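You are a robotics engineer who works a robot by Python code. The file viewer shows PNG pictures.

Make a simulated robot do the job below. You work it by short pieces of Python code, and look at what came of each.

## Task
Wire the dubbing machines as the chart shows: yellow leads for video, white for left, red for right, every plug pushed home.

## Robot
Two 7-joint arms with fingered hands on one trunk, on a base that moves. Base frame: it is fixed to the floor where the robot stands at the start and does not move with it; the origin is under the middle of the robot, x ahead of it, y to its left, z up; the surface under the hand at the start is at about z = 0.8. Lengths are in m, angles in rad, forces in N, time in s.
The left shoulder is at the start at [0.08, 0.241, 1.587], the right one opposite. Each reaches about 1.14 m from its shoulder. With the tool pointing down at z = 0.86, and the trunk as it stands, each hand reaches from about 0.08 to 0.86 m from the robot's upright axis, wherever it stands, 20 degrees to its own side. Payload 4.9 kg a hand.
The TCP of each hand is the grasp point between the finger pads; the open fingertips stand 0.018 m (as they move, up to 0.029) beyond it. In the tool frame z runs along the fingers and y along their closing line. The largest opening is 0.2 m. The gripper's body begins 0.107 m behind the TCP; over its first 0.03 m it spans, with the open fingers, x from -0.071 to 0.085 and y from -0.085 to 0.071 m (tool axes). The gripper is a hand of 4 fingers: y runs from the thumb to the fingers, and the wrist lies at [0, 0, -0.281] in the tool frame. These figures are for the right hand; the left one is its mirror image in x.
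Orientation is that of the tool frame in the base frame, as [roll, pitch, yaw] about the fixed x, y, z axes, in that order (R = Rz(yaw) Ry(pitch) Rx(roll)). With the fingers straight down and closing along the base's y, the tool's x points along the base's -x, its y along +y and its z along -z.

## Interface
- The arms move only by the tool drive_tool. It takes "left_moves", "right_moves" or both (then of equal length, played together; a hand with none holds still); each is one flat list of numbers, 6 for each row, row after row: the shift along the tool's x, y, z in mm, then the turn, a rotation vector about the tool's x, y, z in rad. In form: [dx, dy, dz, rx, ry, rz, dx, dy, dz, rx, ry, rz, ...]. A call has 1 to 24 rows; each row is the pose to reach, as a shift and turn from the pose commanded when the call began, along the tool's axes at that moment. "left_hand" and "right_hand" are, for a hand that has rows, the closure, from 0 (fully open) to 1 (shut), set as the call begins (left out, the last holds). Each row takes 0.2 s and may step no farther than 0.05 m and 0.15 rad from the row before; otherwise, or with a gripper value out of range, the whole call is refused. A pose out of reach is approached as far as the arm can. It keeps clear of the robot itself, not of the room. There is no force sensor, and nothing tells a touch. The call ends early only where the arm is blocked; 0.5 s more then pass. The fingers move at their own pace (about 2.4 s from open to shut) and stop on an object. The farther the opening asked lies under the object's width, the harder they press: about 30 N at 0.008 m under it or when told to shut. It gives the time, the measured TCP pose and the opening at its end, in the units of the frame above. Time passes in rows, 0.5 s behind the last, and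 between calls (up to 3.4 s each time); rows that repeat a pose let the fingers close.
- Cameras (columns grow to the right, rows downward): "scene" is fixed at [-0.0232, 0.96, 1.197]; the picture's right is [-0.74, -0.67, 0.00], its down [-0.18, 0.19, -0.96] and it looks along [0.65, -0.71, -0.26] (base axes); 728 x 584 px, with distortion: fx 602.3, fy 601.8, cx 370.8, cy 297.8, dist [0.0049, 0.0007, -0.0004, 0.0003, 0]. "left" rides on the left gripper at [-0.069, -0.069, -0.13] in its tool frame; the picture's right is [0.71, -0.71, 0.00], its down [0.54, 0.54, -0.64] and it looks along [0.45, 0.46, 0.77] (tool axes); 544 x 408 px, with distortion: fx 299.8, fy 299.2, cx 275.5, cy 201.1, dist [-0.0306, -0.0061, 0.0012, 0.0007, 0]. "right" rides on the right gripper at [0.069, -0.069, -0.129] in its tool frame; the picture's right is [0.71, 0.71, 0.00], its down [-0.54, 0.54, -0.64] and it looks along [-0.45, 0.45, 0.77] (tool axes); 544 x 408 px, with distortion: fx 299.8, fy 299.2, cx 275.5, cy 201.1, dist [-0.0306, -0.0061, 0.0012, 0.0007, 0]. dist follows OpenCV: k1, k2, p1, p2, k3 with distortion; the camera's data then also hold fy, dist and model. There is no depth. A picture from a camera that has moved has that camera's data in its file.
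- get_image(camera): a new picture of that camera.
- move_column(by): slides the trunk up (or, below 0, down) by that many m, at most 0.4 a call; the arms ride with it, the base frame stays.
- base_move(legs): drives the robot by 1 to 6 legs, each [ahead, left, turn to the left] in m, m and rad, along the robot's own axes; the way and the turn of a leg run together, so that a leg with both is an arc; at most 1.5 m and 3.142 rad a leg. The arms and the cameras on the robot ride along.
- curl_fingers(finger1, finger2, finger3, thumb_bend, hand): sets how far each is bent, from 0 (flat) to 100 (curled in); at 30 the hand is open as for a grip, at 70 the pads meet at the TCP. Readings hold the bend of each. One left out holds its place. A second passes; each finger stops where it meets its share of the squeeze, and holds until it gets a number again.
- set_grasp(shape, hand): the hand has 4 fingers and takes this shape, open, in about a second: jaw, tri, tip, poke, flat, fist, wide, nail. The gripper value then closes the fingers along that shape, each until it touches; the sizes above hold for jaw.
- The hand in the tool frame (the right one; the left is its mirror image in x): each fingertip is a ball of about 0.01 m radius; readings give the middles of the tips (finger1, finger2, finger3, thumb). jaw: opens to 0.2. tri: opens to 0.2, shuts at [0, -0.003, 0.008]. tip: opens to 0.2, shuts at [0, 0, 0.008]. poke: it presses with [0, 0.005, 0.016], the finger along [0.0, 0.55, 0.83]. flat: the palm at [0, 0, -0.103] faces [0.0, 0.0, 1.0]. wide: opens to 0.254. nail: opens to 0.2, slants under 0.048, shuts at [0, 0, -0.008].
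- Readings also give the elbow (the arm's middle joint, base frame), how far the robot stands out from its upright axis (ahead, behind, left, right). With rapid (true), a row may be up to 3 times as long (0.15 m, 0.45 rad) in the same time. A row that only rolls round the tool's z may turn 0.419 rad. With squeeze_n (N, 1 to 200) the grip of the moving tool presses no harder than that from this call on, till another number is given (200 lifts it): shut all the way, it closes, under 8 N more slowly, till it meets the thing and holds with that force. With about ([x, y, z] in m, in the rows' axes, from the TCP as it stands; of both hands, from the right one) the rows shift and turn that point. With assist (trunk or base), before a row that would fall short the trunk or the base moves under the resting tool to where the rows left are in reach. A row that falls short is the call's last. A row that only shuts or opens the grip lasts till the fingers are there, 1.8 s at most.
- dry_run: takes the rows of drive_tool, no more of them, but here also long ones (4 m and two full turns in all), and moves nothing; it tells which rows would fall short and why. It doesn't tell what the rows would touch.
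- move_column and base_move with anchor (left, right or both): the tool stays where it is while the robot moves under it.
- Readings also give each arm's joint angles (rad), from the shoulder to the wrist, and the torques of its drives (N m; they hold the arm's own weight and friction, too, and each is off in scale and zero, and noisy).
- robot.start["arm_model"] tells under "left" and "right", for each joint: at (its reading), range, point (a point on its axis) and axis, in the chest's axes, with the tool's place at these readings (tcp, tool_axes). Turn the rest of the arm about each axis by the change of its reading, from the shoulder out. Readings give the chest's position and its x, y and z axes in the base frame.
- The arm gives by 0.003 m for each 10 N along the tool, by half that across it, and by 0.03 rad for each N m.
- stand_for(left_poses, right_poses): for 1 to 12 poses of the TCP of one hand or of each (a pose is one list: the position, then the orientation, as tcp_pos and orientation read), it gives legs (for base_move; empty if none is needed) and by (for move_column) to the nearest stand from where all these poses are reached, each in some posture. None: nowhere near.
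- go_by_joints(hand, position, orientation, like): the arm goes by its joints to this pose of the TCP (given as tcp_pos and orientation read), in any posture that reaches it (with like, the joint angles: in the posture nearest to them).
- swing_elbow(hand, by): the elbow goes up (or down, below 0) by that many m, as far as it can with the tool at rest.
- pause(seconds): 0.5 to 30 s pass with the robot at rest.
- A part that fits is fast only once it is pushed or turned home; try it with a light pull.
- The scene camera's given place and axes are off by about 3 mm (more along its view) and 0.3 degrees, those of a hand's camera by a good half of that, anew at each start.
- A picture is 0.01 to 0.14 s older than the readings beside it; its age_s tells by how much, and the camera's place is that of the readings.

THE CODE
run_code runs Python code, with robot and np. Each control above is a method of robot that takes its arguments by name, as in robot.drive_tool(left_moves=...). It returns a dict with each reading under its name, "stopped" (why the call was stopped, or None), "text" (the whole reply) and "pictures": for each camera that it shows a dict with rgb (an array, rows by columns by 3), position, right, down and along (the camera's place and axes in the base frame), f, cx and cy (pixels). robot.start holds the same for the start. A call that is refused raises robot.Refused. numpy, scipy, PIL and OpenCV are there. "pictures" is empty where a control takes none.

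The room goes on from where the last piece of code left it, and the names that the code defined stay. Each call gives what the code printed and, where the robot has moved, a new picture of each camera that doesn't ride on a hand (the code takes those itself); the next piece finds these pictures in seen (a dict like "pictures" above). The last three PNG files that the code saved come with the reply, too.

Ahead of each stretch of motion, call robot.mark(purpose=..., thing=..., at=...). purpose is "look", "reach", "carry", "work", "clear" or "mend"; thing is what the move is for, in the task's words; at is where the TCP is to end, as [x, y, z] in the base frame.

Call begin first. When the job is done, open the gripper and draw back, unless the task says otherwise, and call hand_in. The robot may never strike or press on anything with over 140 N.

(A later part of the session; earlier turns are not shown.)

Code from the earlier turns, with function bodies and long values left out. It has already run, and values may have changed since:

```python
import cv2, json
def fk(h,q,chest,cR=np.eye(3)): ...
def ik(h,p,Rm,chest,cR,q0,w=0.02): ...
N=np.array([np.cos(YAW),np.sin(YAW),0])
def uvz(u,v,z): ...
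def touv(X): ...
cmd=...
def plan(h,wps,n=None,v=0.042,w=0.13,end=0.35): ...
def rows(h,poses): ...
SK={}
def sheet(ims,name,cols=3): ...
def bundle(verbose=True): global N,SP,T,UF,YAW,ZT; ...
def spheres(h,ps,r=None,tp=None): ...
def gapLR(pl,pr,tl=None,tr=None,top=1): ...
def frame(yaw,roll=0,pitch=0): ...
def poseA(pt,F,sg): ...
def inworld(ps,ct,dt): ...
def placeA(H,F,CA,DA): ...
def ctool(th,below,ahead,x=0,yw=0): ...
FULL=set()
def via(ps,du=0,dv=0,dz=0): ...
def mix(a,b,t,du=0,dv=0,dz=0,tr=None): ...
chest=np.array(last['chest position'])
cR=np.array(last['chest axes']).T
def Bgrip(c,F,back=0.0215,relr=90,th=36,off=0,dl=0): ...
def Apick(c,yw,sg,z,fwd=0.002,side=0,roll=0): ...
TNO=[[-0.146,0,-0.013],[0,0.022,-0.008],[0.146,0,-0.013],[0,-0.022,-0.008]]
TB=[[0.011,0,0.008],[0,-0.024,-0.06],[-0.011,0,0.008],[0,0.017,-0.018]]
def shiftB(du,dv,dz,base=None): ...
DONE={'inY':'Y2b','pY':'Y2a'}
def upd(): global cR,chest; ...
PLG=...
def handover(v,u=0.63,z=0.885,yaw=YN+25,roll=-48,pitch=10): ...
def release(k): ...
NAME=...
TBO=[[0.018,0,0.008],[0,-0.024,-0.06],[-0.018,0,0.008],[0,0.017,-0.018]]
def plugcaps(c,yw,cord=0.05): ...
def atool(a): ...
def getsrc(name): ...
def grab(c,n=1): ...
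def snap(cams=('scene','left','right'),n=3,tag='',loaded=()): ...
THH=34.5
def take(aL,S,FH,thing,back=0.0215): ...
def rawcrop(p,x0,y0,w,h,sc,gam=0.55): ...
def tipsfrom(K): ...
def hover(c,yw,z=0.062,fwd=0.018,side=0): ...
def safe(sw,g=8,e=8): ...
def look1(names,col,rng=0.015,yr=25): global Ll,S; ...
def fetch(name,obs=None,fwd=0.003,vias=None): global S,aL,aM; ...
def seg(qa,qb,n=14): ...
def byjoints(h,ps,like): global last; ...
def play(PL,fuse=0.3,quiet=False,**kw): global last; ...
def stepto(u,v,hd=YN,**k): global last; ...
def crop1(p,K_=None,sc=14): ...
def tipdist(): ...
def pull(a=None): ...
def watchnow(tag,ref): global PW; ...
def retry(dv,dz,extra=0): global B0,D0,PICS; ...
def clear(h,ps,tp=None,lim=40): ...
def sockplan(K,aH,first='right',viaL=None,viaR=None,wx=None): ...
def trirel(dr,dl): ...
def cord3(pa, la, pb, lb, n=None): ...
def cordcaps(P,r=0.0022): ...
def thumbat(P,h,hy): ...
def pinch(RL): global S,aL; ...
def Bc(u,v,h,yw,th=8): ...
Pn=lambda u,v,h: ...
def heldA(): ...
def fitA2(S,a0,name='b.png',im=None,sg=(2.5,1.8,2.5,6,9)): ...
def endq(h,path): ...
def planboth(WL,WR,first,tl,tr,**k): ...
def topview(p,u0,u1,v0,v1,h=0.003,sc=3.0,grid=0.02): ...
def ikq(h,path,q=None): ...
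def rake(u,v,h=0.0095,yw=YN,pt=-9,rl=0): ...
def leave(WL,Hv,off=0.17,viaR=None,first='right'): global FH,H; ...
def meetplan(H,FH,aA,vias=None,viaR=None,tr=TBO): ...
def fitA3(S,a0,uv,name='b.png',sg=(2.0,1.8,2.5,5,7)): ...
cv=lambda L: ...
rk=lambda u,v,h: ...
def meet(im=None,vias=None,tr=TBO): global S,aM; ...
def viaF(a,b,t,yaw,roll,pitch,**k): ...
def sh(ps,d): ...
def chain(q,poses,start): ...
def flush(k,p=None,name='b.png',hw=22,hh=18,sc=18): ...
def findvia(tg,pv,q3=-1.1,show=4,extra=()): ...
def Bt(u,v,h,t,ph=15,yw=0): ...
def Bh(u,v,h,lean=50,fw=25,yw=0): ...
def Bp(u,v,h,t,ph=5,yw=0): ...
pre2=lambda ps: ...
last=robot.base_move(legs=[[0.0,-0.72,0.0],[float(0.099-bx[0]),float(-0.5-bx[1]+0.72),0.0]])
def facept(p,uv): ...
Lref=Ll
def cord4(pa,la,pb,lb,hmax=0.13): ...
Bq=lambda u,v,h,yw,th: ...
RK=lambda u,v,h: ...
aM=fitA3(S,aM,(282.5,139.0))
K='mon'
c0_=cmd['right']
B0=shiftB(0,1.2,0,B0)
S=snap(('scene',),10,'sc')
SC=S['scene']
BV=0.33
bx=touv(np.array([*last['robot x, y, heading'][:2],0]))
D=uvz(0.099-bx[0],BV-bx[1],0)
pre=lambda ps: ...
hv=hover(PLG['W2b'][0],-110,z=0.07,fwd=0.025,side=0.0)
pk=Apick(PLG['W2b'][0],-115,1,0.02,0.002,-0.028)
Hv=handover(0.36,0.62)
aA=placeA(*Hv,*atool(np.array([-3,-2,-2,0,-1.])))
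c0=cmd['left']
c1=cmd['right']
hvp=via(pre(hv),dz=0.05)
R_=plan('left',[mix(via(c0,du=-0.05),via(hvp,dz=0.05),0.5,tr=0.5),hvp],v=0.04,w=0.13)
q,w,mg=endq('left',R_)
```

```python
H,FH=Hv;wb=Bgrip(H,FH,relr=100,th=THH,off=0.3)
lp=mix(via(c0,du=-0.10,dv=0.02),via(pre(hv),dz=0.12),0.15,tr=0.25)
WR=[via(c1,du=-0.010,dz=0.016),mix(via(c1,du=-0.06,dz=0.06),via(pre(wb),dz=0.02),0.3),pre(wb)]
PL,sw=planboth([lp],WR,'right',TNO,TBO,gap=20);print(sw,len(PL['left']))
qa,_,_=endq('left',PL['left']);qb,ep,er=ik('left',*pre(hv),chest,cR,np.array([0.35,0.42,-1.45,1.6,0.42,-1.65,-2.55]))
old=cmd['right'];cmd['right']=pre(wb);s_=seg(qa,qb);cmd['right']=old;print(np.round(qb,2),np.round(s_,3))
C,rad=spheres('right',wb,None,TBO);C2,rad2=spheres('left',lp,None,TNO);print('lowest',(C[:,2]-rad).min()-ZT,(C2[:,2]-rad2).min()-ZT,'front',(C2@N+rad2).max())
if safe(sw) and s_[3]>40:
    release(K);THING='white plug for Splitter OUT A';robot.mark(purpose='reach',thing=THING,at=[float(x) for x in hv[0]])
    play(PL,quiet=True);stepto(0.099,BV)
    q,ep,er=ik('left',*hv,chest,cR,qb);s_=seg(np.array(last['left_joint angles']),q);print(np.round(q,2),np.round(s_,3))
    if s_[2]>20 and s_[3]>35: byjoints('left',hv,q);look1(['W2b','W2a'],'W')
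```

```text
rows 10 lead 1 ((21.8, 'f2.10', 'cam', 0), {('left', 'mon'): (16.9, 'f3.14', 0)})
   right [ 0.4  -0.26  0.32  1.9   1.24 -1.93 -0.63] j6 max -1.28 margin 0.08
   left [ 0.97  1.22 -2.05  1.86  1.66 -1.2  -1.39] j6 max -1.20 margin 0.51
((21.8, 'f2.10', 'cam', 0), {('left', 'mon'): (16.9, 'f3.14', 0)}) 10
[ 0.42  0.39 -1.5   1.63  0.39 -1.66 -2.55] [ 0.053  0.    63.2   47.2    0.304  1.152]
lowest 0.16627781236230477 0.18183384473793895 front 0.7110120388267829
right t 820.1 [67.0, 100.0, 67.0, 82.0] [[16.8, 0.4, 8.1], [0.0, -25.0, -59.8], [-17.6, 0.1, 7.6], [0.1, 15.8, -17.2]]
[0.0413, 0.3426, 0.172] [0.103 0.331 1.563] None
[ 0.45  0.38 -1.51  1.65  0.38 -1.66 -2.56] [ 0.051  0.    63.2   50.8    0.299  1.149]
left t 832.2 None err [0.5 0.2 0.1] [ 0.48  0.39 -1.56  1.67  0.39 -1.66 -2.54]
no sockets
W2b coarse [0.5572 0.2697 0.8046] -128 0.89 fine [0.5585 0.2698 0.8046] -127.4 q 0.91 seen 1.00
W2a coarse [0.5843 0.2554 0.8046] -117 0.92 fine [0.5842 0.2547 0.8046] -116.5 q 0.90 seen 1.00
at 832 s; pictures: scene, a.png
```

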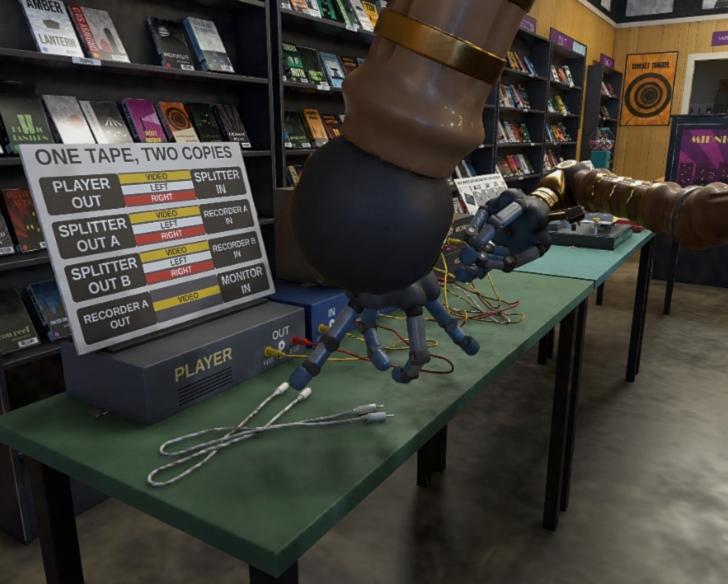

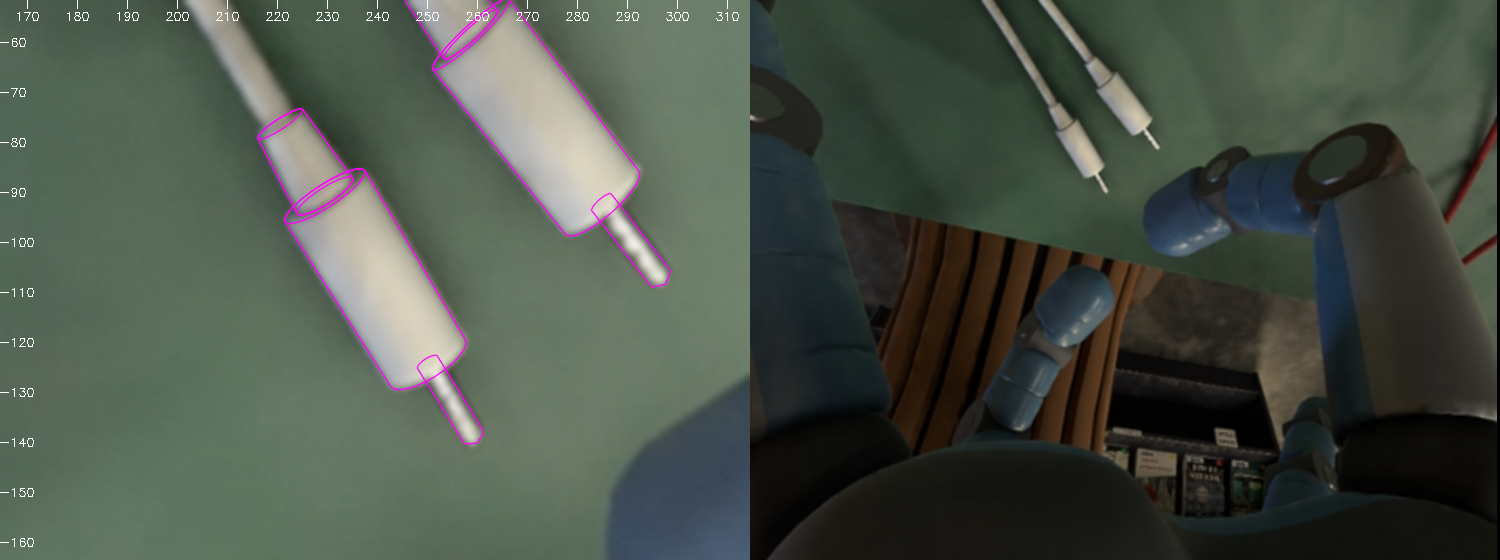

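```python
S=snap(('scene','left','right'),3,'ctx')
sheet([topview(S['left'],0.46,0.84,0.12,0.62,sc=2.2,grid=0.04)],'a.png')
sheet([cv2.resize(S['scene']['rgb'],None,fx=1.6,fy=1.6,interpolation=cv2.INTER_CUBIC)],'b.png')
sheet([cv2.resize(S[c]['rgb'],None,fx=1.4,fy=1.4,interpolation=cv2.INTER_CUBIC) for c in('left','right')],'c.png',2)
print({k:(np.round(touv(v[0]),4),round(v[1],1)) for k,v in PLG.items() if k[0]=='W'})
print({k:np.round(touv(np.array(v)),4) for k,v in SK.items()})
print(DONE)
```

```text
{'W1a': (array([0.7166, 0.2604, 0.8046]), -90), 'W1b': (array([0.6828, 0.2643, 0.8046]), -90), 'W2a': (array([0.5842, 0.2547, 0.8046]), np.float64(-116.5)), 'W2b': (array([0.5585, 0.2698, 0.8046]), np.float64(-127.4)), 'W3a': (array([ 0.7168, -0.3117,  0.8046]), np.float64(87.9)), 'W3b': (array([ 0.6946, -0.2743,  0.8046]), np.float64(67.3))}
{'pY': array([0.8191, 0.2073, 0.8347]), 'pW': array([0.8191, 0.1712, 0.8347]), 'pR': array([0.8191, 0.1352, 0.8347]), 'inY': array([0.8194, 0.0518, 0.8347]), 'inW': array([0.8194, 0.0158, 0.8347]), 'inR': array([ 0.8194, -0.0203,  0.8347]), 'aY': array([ 0.8194, -0.0834,  0.8346]), 'aW': array([ 0.8194, -0.1194,  0.8346]), 'aR': array([ 0.8194, -0.1555,  0.8346]), 'bY': array([ 0.8194, -0.2184,  0.8346]), 'bW': array([ 0.8194, -0.2545,  0.8346]), 'bR': array([ 0.8194, -0.2905,  0.8346]), 'RBY': array([ 0.8193, -0.3733,  0.8348]), 'RBW': array([ 0.8193, -0.4093,  0.8348]), 'RBR': array([ 0.8193, -0.4454,  0.8348]), 'RAY': array([ 0.8192, -0.3733,  0.9247]), 'RAW': array([ 0.8192, -0.4094,  0.9247]), 'RAR': array([ 0.8192, -0.4454,  0.9247]), 'mon': array([ 0.8193, -0.2293,  0.9247]), 'RAo': array([ 0.8192, -0.529 ,  0.9247])}
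{'inY': 'Y2b', 'pY': 'Y2a', 'RBW': 'W3a', 'bW': 'W3b', 'RBY': 'Y4a', 'bY': 'Y4b', 'RBR': 'R2b', 'bR': 'R2a', 'aR': 'R1b', 'RAR': 'R1a', 'aY': 'Y3a', 'RAY': 'Y3b', 'pR': 'R3a', 'inR': 'R3b', 'RAo': 'Y1a', 'mon': 'Y1b'}
at 832 s; pictures: a.png, b.png, c.png
```

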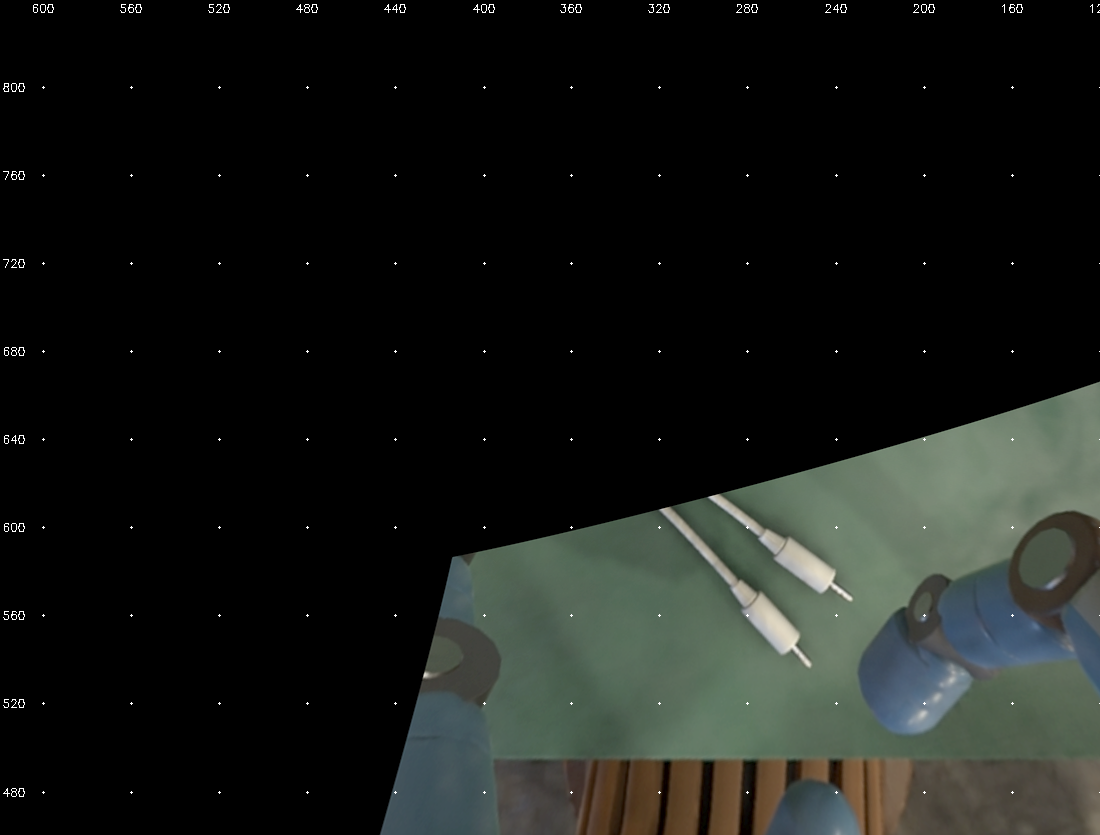

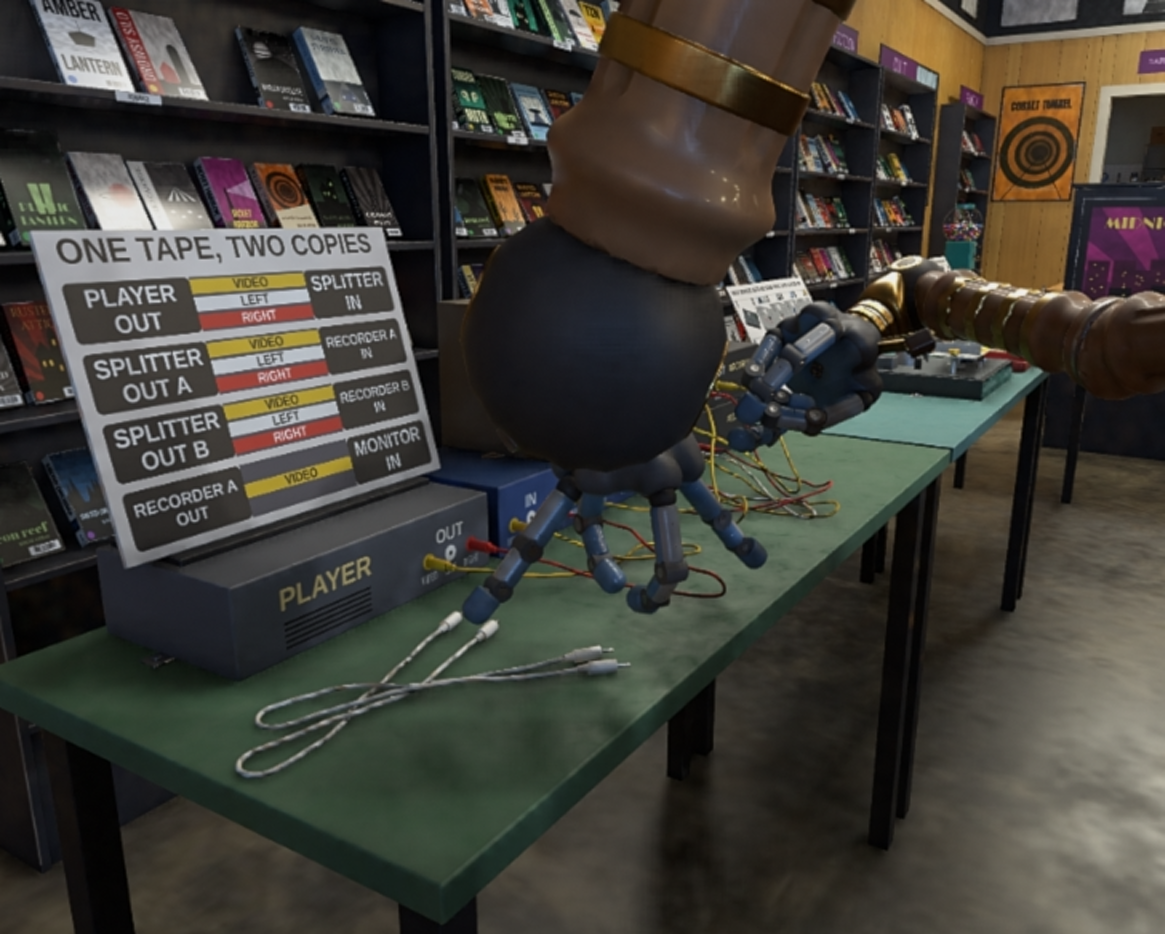

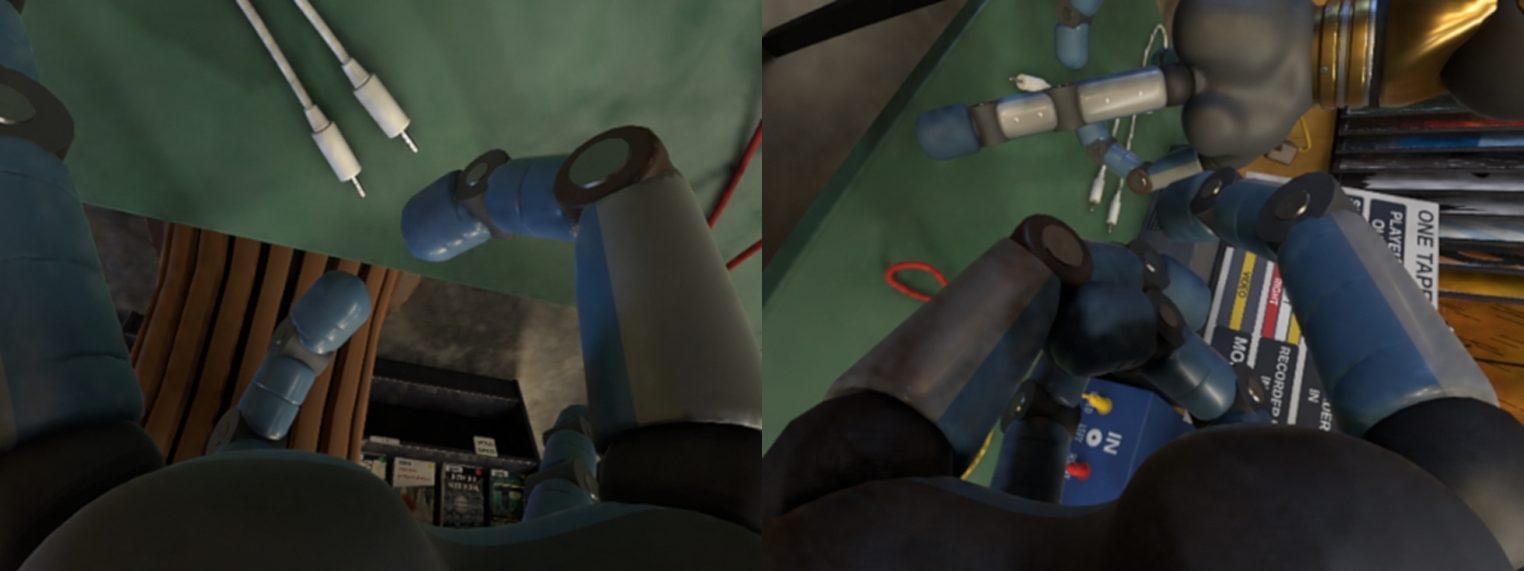

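```python
p=grab('scene',8)
im=p['rgb'][370:500,135:410]
sheet([(255*(cv2.resize(im,None,fx=5,fy=5,interpolation=cv2.INTER_LANCZOS4)/255.)**0.8).astype(np.uint8)],'a.png')
sheet([topview(S['scene'],0.48,0.86,0.16,0.62,sc=2.6,grid=0.04)],'b.png')
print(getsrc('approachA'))
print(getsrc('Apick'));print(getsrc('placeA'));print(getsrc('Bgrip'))
```

```text
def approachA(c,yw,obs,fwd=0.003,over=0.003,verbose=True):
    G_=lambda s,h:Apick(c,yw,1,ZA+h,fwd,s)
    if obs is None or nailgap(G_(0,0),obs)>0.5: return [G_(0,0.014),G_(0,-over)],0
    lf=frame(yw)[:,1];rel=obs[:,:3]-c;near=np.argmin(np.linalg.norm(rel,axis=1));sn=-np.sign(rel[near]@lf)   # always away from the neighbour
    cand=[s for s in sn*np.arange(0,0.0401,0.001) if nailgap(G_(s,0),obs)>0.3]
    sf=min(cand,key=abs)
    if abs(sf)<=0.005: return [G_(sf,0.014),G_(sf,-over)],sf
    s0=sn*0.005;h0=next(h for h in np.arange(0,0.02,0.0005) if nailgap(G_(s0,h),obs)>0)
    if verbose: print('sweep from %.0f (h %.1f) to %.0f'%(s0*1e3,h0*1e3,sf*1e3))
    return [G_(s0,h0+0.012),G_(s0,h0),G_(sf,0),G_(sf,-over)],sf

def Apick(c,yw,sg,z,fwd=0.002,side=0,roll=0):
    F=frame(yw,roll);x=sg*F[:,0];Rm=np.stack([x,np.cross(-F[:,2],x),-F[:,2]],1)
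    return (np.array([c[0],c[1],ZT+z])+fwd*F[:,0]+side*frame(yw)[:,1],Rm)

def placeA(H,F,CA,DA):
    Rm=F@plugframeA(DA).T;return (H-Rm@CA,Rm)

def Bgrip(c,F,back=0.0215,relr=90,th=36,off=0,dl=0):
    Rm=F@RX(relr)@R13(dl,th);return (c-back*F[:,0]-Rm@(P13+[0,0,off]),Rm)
at 832 s; pictures: a.png, b.png
```

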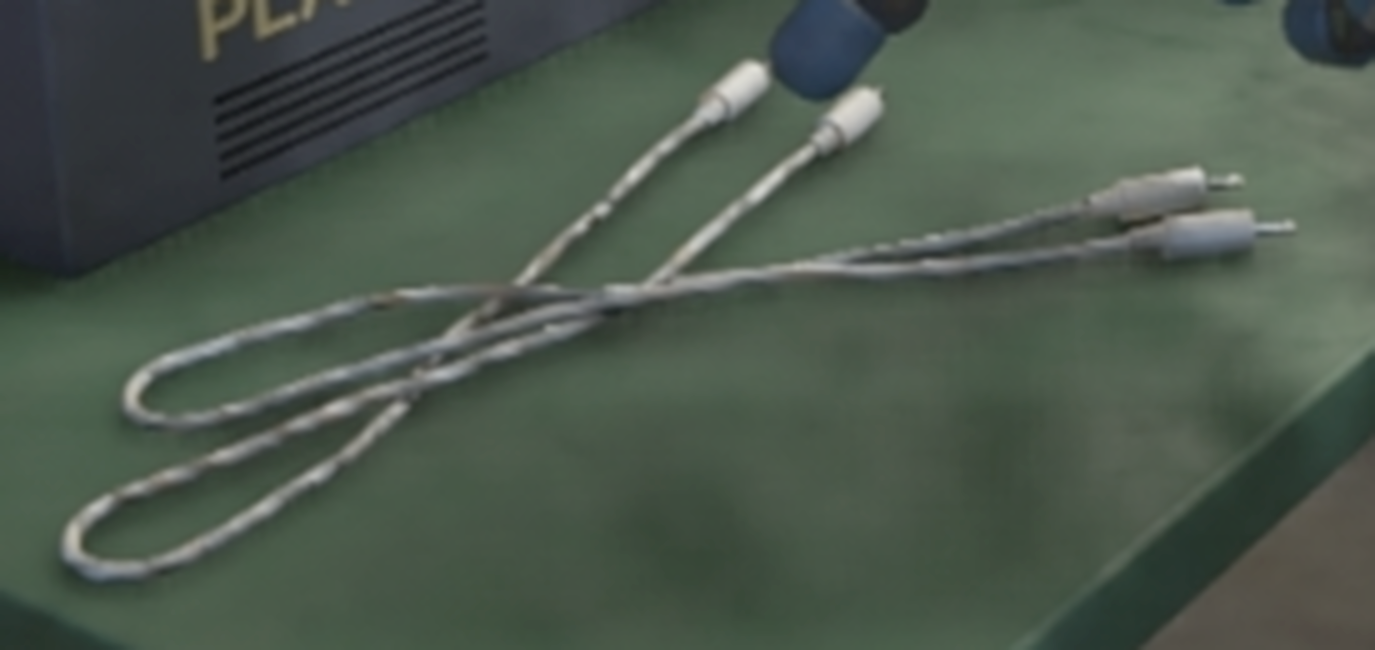

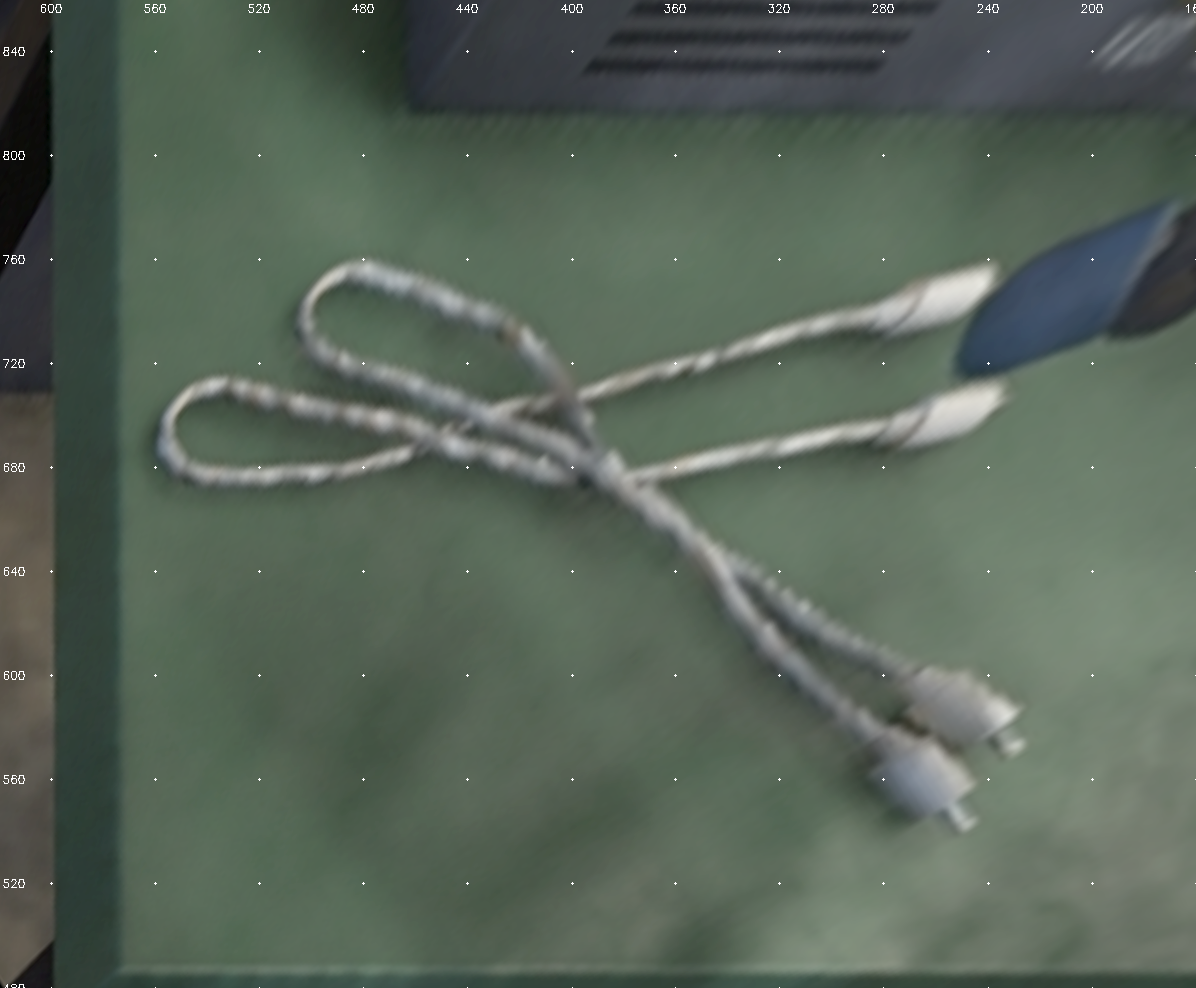

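```python
PLG['W2b']=(PLG['W2b'][0],-118)
ok=fetch('W2b',plugcaps(*PLG['W2a']),0.002)
print(ok,np.round(last['left_joint angles'],2))
```

```text
sweep from -5 (h 8.5) to -28
end clear {'table': (-5.6, 'f2.14')}
left t 834.5 pinch uvz [0.5355 0.2846 0.7959] err mm [ 0.5 -0.6  4.1] q [ 0.7   0.42 -1.83  1.61  0.4  -1.48 -2.67]
tip heights mm f2 13.2 th 14.4
spacing 25.8 t 837.2 [25.0, 74.0, 26.0, 63.0] [[-118.2, 0.4, 5.9], [0.3, 13.6, -10.1], [115.1, -0.5, 6.5], [0.4, -12.2, -9.9]]
edge fit [-8.  -1.4 -2.  -4.  -6.3] scores [106] off [] alts [103, 89, 86]
rows 22 lead 0 ((27.8, 'f2.8', 'f1.14', 18), {('left', 'table'): (23.1, 'f1.14', 0)})
   left [ 1.4  -0.52 -0.92  1.77  0.42 -1.53 -1.9 ] j6 max -1.53 margin 0.35
   right [ 0.14 -0.27 -0.06  1.67  1.17 -1.26 -0.61] j6 max -1.26 margin 0.13
POSTURE left [ 1.65  0.51 -2.25  1.78  0.94 -0.77 -0.98]
t 842.9 [26.0, 74.0, 26.0, 63.0] [[-115.6, 0.2, 5.2], [-0.4, 13.8, -8.7], [115.1, -0.5, 6.5], [0.4, -12.2, -9.9]]
edge fit [-6.6 -1.3 -2.1 -5.4 -8.6] scores [73] off [] alts [71, 70, 68]
rear px [279.4 147.1]
True [ 1.65  0.51 -2.25  1.78  0.94 -0.77 -0.98]
at 843 s; pictures: scene, a.png, b.png
```

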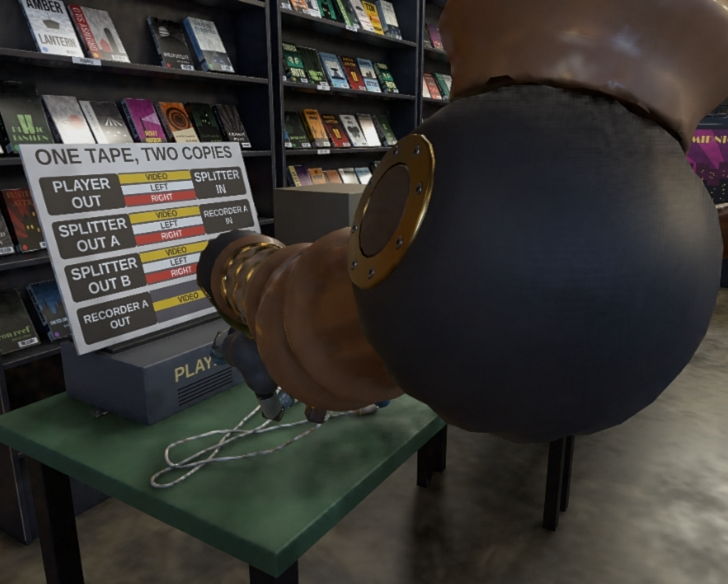

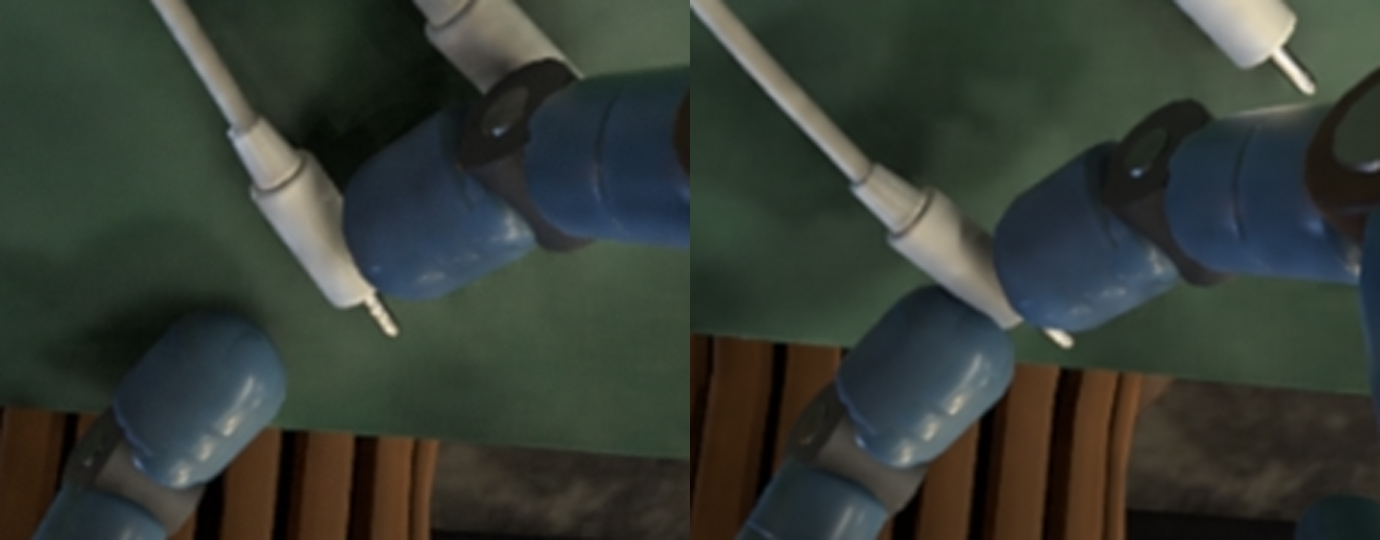

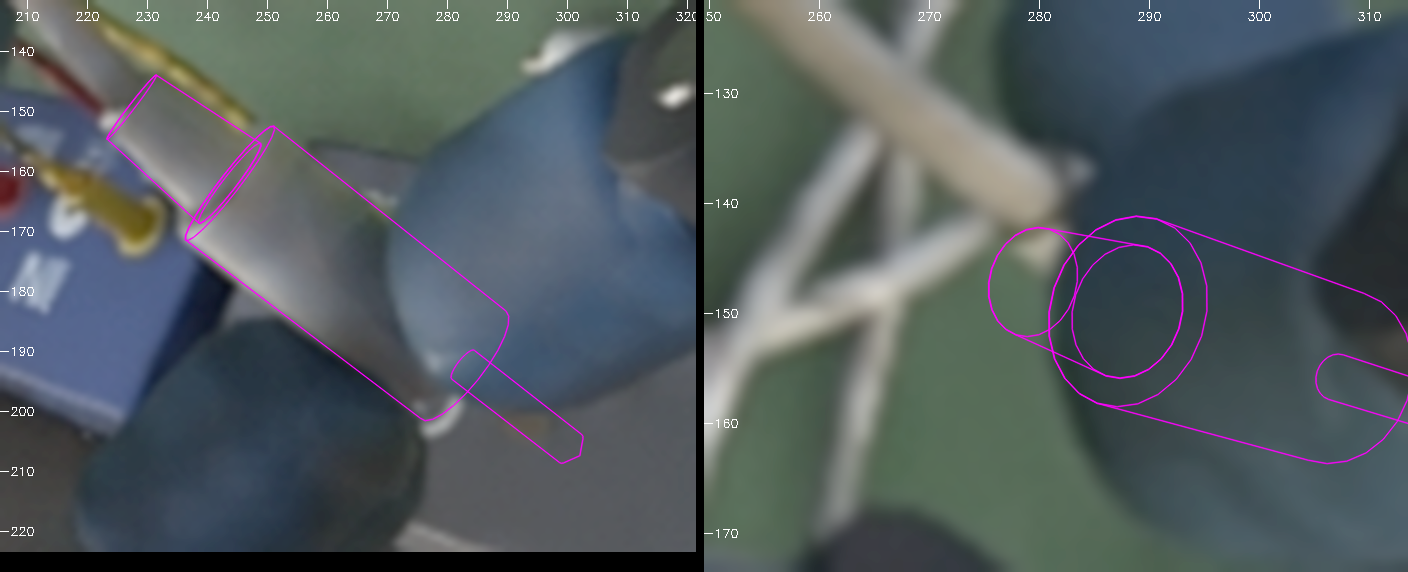

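```python
aM=fitA3(S,aM,(282,139.5));print(aM)
K='aW';aH=take(aM,S,FH,THING,0.0218);print(aH)
print(np.round(last['left_joint angles'],2),np.round(last['right_joint angles'],2),touv(np.array(last['left_elbow'])) if 'left_elbow' in last else last.keys())
```

```text
edge fit [-7.4 -1.8 -3.1 -0.6 -0.7] scores [68] off [] alts [28, 27, 26, 23]
rear px [281.1 139.9]
[-7.3664 -1.7633 -3.0533 -0.55   -0.6672]
3 [(5.5, 'f1.13', 'th.4'), (7.2, 'f2.13', 'th.14'), (10.2, 'th.14', 'f1.14')]
right t 845.3 [70.0, 100.0, 70.0, 83.0] [[10.1, -0.3, 7.4], [0.0, -23.4, -59.1], [-10.1, 0.0, 8.6], [0.1, 15.4, -16.2]]
B spacing 20.2
POSTURE left [ 1.58  0.67 -2.24  1.86  1.01 -0.7  -0.89]
B spacing 20.2
edge fit [33.9 -1.5 22.2 -0.4 -2.5] scores [22, 67] off [[-1.2, -1.4]] alts [81, 78, 76, 75, 72]
[33.9104 -1.4511 22.1683 -0.4327 -2.4763]
[ 1.58  0.67 -2.24  1.86  1.01 -0.7  -0.89] [ 0.14 -0.3  -0.15  1.66  1.17 -1.07 -0.55] [0.2088 0.8298 1.1978]
at 847 s; pictures: scene, b.png, a.png
```

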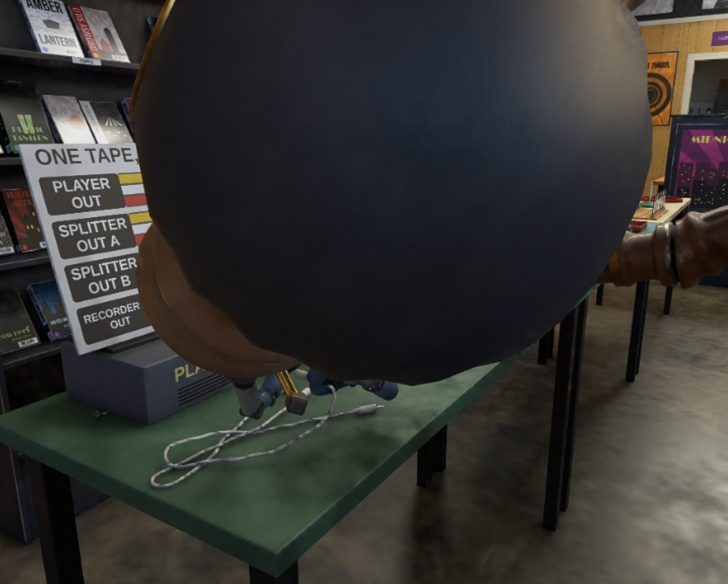

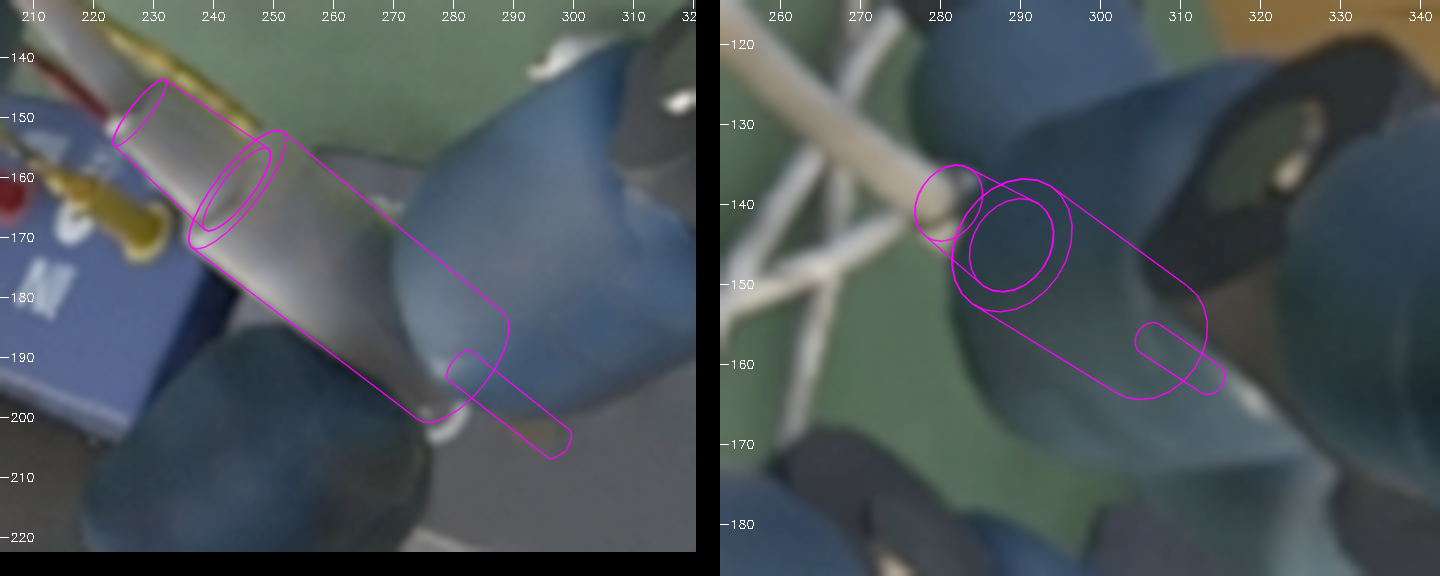

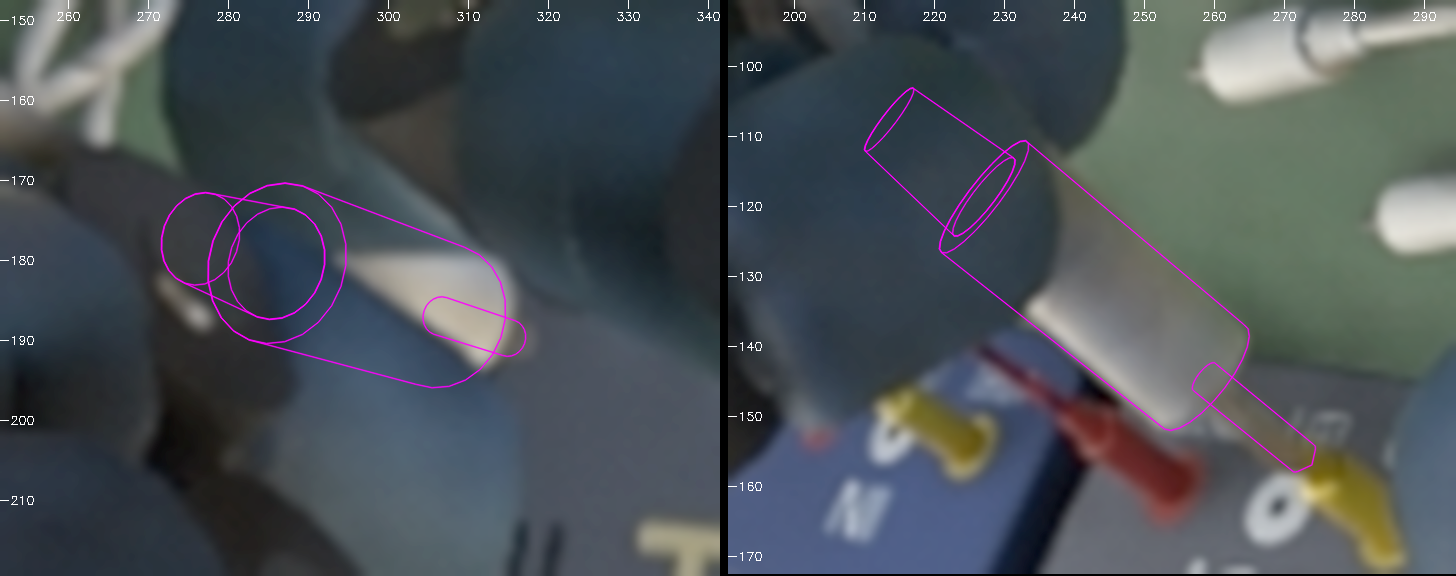

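```python
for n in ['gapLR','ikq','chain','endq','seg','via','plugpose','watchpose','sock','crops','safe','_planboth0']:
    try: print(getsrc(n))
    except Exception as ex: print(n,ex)
print(gapLR(cmd['left'],cmd['right'],TNO,TB,3))
```

```text
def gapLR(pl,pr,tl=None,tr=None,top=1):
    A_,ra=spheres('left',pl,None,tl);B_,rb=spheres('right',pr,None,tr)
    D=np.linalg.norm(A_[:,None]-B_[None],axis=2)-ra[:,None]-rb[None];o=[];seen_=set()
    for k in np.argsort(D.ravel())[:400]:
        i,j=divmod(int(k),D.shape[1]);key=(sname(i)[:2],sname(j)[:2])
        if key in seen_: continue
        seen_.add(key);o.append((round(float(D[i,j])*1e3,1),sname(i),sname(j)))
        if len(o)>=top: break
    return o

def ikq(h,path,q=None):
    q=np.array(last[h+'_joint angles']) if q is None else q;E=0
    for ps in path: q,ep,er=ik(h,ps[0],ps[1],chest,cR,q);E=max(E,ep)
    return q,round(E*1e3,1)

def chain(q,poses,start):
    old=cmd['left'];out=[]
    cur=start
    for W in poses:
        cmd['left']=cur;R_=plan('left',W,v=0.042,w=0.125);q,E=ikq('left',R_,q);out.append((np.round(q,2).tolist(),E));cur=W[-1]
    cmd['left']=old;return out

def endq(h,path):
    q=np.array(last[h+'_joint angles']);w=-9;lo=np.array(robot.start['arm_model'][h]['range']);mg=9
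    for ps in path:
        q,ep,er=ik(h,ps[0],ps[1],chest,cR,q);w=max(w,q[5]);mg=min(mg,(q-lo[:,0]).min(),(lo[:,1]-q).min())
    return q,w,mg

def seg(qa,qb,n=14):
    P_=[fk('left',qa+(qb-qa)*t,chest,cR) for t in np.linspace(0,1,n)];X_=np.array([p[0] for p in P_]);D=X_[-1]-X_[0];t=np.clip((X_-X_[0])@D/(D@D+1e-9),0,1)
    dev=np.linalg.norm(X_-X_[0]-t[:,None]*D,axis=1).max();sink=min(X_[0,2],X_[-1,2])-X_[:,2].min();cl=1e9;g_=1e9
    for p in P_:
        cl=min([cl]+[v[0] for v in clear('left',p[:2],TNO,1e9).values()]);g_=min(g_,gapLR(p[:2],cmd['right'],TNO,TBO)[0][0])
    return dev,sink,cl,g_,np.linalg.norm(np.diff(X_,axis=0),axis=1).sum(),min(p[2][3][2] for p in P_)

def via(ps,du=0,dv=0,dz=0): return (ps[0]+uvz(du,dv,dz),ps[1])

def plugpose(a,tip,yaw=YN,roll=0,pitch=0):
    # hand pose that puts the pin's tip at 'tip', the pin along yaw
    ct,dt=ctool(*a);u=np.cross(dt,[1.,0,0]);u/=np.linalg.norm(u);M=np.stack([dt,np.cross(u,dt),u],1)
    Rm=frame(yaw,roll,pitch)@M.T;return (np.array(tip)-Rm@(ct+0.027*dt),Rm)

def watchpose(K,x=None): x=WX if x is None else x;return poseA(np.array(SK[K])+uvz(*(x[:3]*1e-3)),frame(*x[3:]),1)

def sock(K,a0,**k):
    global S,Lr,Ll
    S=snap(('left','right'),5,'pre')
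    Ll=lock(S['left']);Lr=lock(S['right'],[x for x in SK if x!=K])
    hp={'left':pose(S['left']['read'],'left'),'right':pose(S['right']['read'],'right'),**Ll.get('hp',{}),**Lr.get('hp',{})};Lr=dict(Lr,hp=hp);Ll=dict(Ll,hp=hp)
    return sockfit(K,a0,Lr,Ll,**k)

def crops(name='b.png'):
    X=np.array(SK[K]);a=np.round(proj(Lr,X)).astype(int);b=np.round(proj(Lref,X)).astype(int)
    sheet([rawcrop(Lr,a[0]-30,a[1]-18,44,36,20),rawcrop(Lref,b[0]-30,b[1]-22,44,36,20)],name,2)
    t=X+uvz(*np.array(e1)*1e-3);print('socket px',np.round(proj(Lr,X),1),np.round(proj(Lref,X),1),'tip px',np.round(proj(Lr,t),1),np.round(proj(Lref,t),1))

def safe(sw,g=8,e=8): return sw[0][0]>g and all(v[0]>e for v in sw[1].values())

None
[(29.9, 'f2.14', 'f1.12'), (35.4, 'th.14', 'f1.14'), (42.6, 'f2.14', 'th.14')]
at 847 s; pictures: none, as the robot has not moved
```

```python
upd()
park=poseA(uvz(0.54,0.71,0.96),frame(10,-10,15),1)
cl=cmd['left'];a3=via(cl,du=0.0,dv=0.03,dz=0.03)
print(gapLR(a3,cmd['right'],TNO,TB,2),clear('left',a3,TNO,60))
q0=np.array(last['left_joint angles']);q3,_=ikq('left',[a3])
for nm,pk in [('park',park),('p2',poseA(uvz(0.50,0.66,0.98),frame(10,-10,15),1)),('p3',poseA(uvz(0.52,0.64,0.96),frame(0,-20,15),1))]:
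  for seed in ([1.4,-0.52,-0.92,1.77,0.42,-1.53,-1.9],[0.8,0.1,-0.6,1.6,0.3,-1.3,-1.5],[0.6,0.2,-0.3,1.6,0.0,-1.3,-1.0]):
    q,ep,er=ik('left',pk[0],pk[1],chest,cR,np.array(seed));f=fk('left',q,chest,cR)
    print(nm,np.round(q,2),round(ep*1e3,1),'elbow',np.round(touv(f[2][3]),3),np.round(seg(q3,q),3))
cr=cmd['right'];c,d=inworld(cr,*ctool(*aH));print(touv(c),touv(d),'tool axes',[np.round(touv(cr[1][:,i]),2) for i in range(3)])
print(touv(np.array(last['right_elbow'])),touv(chest))
```

```text
[(65.2, 'f2.14', 'f1.10'), (70.8, 'th.14', 'f1.14')] {}
park [ 1.38 -0.29 -0.66  2.14  0.13 -1.84 -2.3 ] 0.0 elbow [0.184 0.474 1.127] [ 0.247  0.    28.4   43.8    0.652  1.117]
park [ 0.87 -0.22 -0.26  2.14  0.24 -1.81 -2.14] 0.0 elbow [0.146 0.52  1.12 ] [ 0.28   0.    11.2   35.1    0.718  1.116]
park [ 0.6  -0.21 -0.03  2.14  0.29 -1.79 -2.08] 0.0 elbow [0.132 0.541 1.119] [ 0.296  0.    16.9   30.1    0.759  1.116]
p2 [ 1.28 -0.44 -0.57  2.29  0.08 -1.85 -2.33] 0.0 elbow [0.152 0.416 1.145] [ 0.27   0.    31.4   34.4    0.706  1.117]
p2 [ 0.77 -0.35 -0.21  2.29  0.22 -1.82 -2.1 ] 0.0 elbow [0.098 0.485 1.131] [ 0.285  0.    35.    26.7    0.747  1.117]
p2 [ 0.49 -0.34  0.    2.29  0.28 -1.79 -2.  ] 0.0 elbow [0.077 0.521 1.13 ] [ 0.301  0.    31.    22.2    0.781  1.116]
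p3 [ 1.33 -0.31 -0.63  2.13  0.26 -1.98 -2.41] 0.0 elbow [0.175 0.465 1.129] [ 0.228  0.    27.2   43.     0.595  1.117]
p3 [ 0.83 -0.24 -0.24  2.13  0.39 -1.93 -2.25] 0.0 elbow [0.137 0.515 1.121] [ 0.254  0.    19.9   35.7    0.659  1.116]
p3 [ 0.56 -0.24 -0.03  2.13  0.45 -1.9  -2.18] 0.0 elbow [0.123 0.538 1.12 ] [ 0.272  0.    17.4   30.4    0.699  1.116]
[0.6212 0.3596 0.8858] [0.9527 0.2779 0.1229] tool axes [array([-0.3 ,  0.53,  0.79]), array([ 0.87, -0.19,  0.46]), array([ 0.4 ,  0.83, -0.4 ])]
[0.0887 0.1061 1.1248] [0.1027 0.3317 1.5646]
at 847 s; pictures: none, as the robot has not moved
```

```python
qin,ep,er=ik('left',a3[0],a3[1],chest,cR,np.array([1.4,-0.52,-0.92,1.77,0.42,-1.53,-1.9]));print(np.round(qin,2),np.round(seg(q3,qin),3))
for t in np.linspace(0,1.3,14):
    q,ep,er=ik('left',a3[0],a3[1],chest,cR,q3+(qin-q3)*t);print(round(t,1),np.round(q,2),np.round(touv(fk('left',q,chest,cR)[2][3]),3))
q,ep,er=ik('left',park[0],park[1],chest,cR,np.array([1.4,-0.52,-0.92,1.77,0.42,-1.53,-1.9]))
for t in np.linspace(0,1,8): print(np.round(touv(fk('left',q3+(q-q3)*t,chest,cR)[0]),3))
print(np.round(robot.start['arm_model']['left']['range'],2).tolist())
```

```text
[ 1.44 -0.46 -0.91  1.91  0.47 -1.71 -1.85] [ 0.182  0.    16.3   14.     0.394  1.118]
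0.0 [ 1.59  0.73 -2.2   1.91  1.07 -0.74 -0.9 ] [0.205 0.853 1.214]
0.1 [ 1.67  0.66 -2.19  1.91  1.06 -0.82 -0.96] [0.186 0.829 1.196]
0.2 [ 1.74  0.6  -2.19  1.91  1.04 -0.89 -1.01] [0.171 0.807 1.181]
0.3 [ 1.8   0.55 -2.2   1.91  1.03 -0.94 -1.05] [0.161 0.788 1.171]
0.4 [ 1.85  0.52 -2.21  1.91  1.01 -0.98 -1.08] [0.154 0.775 1.164]
0.5 [ 1.85  0.52 -2.21  1.91  1.01 -0.98 -1.08] [0.154 0.775 1.164]
0.6 [ 1.85  0.52 -2.21  1.91  1.01 -0.98 -1.08] [0.154 0.775 1.164]
0.7 [ 1.31 -0.4  -0.86  1.91  0.53 -1.67 -1.77] [0.168 0.422 1.142]
0.8 [ 1.34 -0.41 -0.87  1.91  0.52 -1.68 -1.79] [0.172 0.415 1.144]
0.9 [ 1.38 -0.43 -0.89  1.91  0.5  -1.7  -1.81] [0.177 0.406 1.148]
1.0 [ 1.44 -0.46 -0.91  1.91  0.47 -1.71 -1.85] [0.185 0.394 1.153]
1.1 [ 1.51 -0.5  -0.93  1.91  0.42 -1.74 -1.9 ] [0.197 0.377 1.161]
1.2 [ 1.59 -0.56 -0.94  1.91  0.36 -1.77 -1.97] [0.214 0.356 1.174]
1.3 [ 1.68 -0.63 -0.95  1.91  0.29 -1.8  -2.06] [0.235 0.334 1.189]
[0.624 0.428 0.943]
[0.703 0.43  1.008]
[0.76  0.464 1.06 ]
[0.789 0.522 1.091]
[0.784 0.592 1.091]
[0.74  0.657 1.063]
[0.658 0.7   1.012]
[0.541 0.709 0.957]
[[-1.87, 1.87], [-1.15, 2.16], [-2.57, 2.57], [0.03, 2.57], [-2.86, 2.86], [-2.01, 2.01], [-3.0, 3.0]]
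at 847 s; pictures: none, as the robot has not moved
```

```python
def elbowpath(h,R_,step=3):
    q=np.array(last[h+'_joint angles']);o=[]
    for i,ps in enumerate(R_):
        q,ep,er=ik(h,ps[0],ps[1],chest,cR,q)
        if i%step==0 or i==len(R_)-1: print('   ',i,np.round(q,2),np.round(touv(fk(h,q,chest,cR)[2][3]),3),round(ep*1e3,1))
    return q
print(np.round(touv(fk('left',np.array(last['left_joint angles']),chest,cR)[2][1]),3),[np.round(touv(cl[1][:,i]),2) for i in range(3)])
for nm,pk in [('park',park),('up',poseA(uvz(0.56,0.66,1.0),frame(10,-10,15),1)),('p4',poseA(uvz(0.56,0.68,0.97),frame(-10,0,0),1))]:
    print(nm);R_=plan('left',[a3,pk]);q=elbowpath('left',R_)
    r=robot.dry_run(left_moves=rows('left',R_[:24]));print(r['text'][:300])
```

```text
[0.175 0.573 1.565] [array([0.94, 0.3 , 0.15]), array([ 0.1 , -0.68,  0.72]), array([ 0.32, -0.67, -0.67])]
park
    0 [ 1.58  0.7  -2.21  1.89  1.04 -0.73 -0.89] [0.209 0.842 1.206] 0.0
    3 [ 1.6   0.88 -2.17  2.02  0.96 -0.89 -0.85] [0.201 0.903 1.26 ] 0.0
    6 [ 1.67  1.04 -2.21  2.1   0.87 -0.98 -0.88] [0.173 0.949 1.318] 0.0
    9 [ 1.74  1.16 -2.25  2.14  0.81 -0.99 -0.93] [0.141 0.972 1.361] 0.0
every row is in reach
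left fingertips at the last pose, as now bent (base frame): [[0.272, 0.769, 0.93], [0.411, 0.771, 0.969], [0.544, 0.818, 1.007], [0.405, 0.814, 0.962]]
up
    0 [ 1.58  0.7  -2.2   1.9   1.05 -0.73 -0.89] [0.208 0.844 1.208] 0.0
    3 [ 1.58  0.91 -2.13  2.1   0.91 -0.99 -0.78] [0.207 0.912 1.272] 0.0
    6 [ 1.64  1.09 -2.16  2.22  0.81 -1.12 -0.8 ] [0.182 0.961 1.337] 0.0
    7 [ 1.66  1.12 -2.18  2.23  0.79 -1.13 -0.81] [0.176 0.967 1.348] 0.0
every row is in reach
left fingertips at the last pose, as now bent (base frame): [[0.301, 0.723, 0.97], [0.439, 0.726, 1.009], [0.573, 0.772, 1.047], [0.433, 0.769, 1.002]]
p4
    0 [ 1.58  0.7  -2.2   1.9   1.04 -0.73 -0.89] [0.208 0.843 1.207] 0.0
    3 [ 1.46  0.9  -2.09  1.98  1.05 -0.97 -0.89] [0.25  0.904 1.27 ] 0.0
    6 [ 1.37  1.09 -2.09  2.03  1.03 -1.17 -0.94] [0.287 0.947 1.341] 0.0
    9 [ 1.35  1.22 -2.16  2.07  0.96 -1.27 -1.  ] [0.299 0.969 1.391] 0.0
every row is in reach
left fingertips at the last pose, as now bent (base frame): [[0.294, 0.791, 0.978], [0.43, 0.745, 0.975], [0.577, 0.741, 0.979], [0.438, 0.788, 0.976]]
at 847 s; pictures: scene
```

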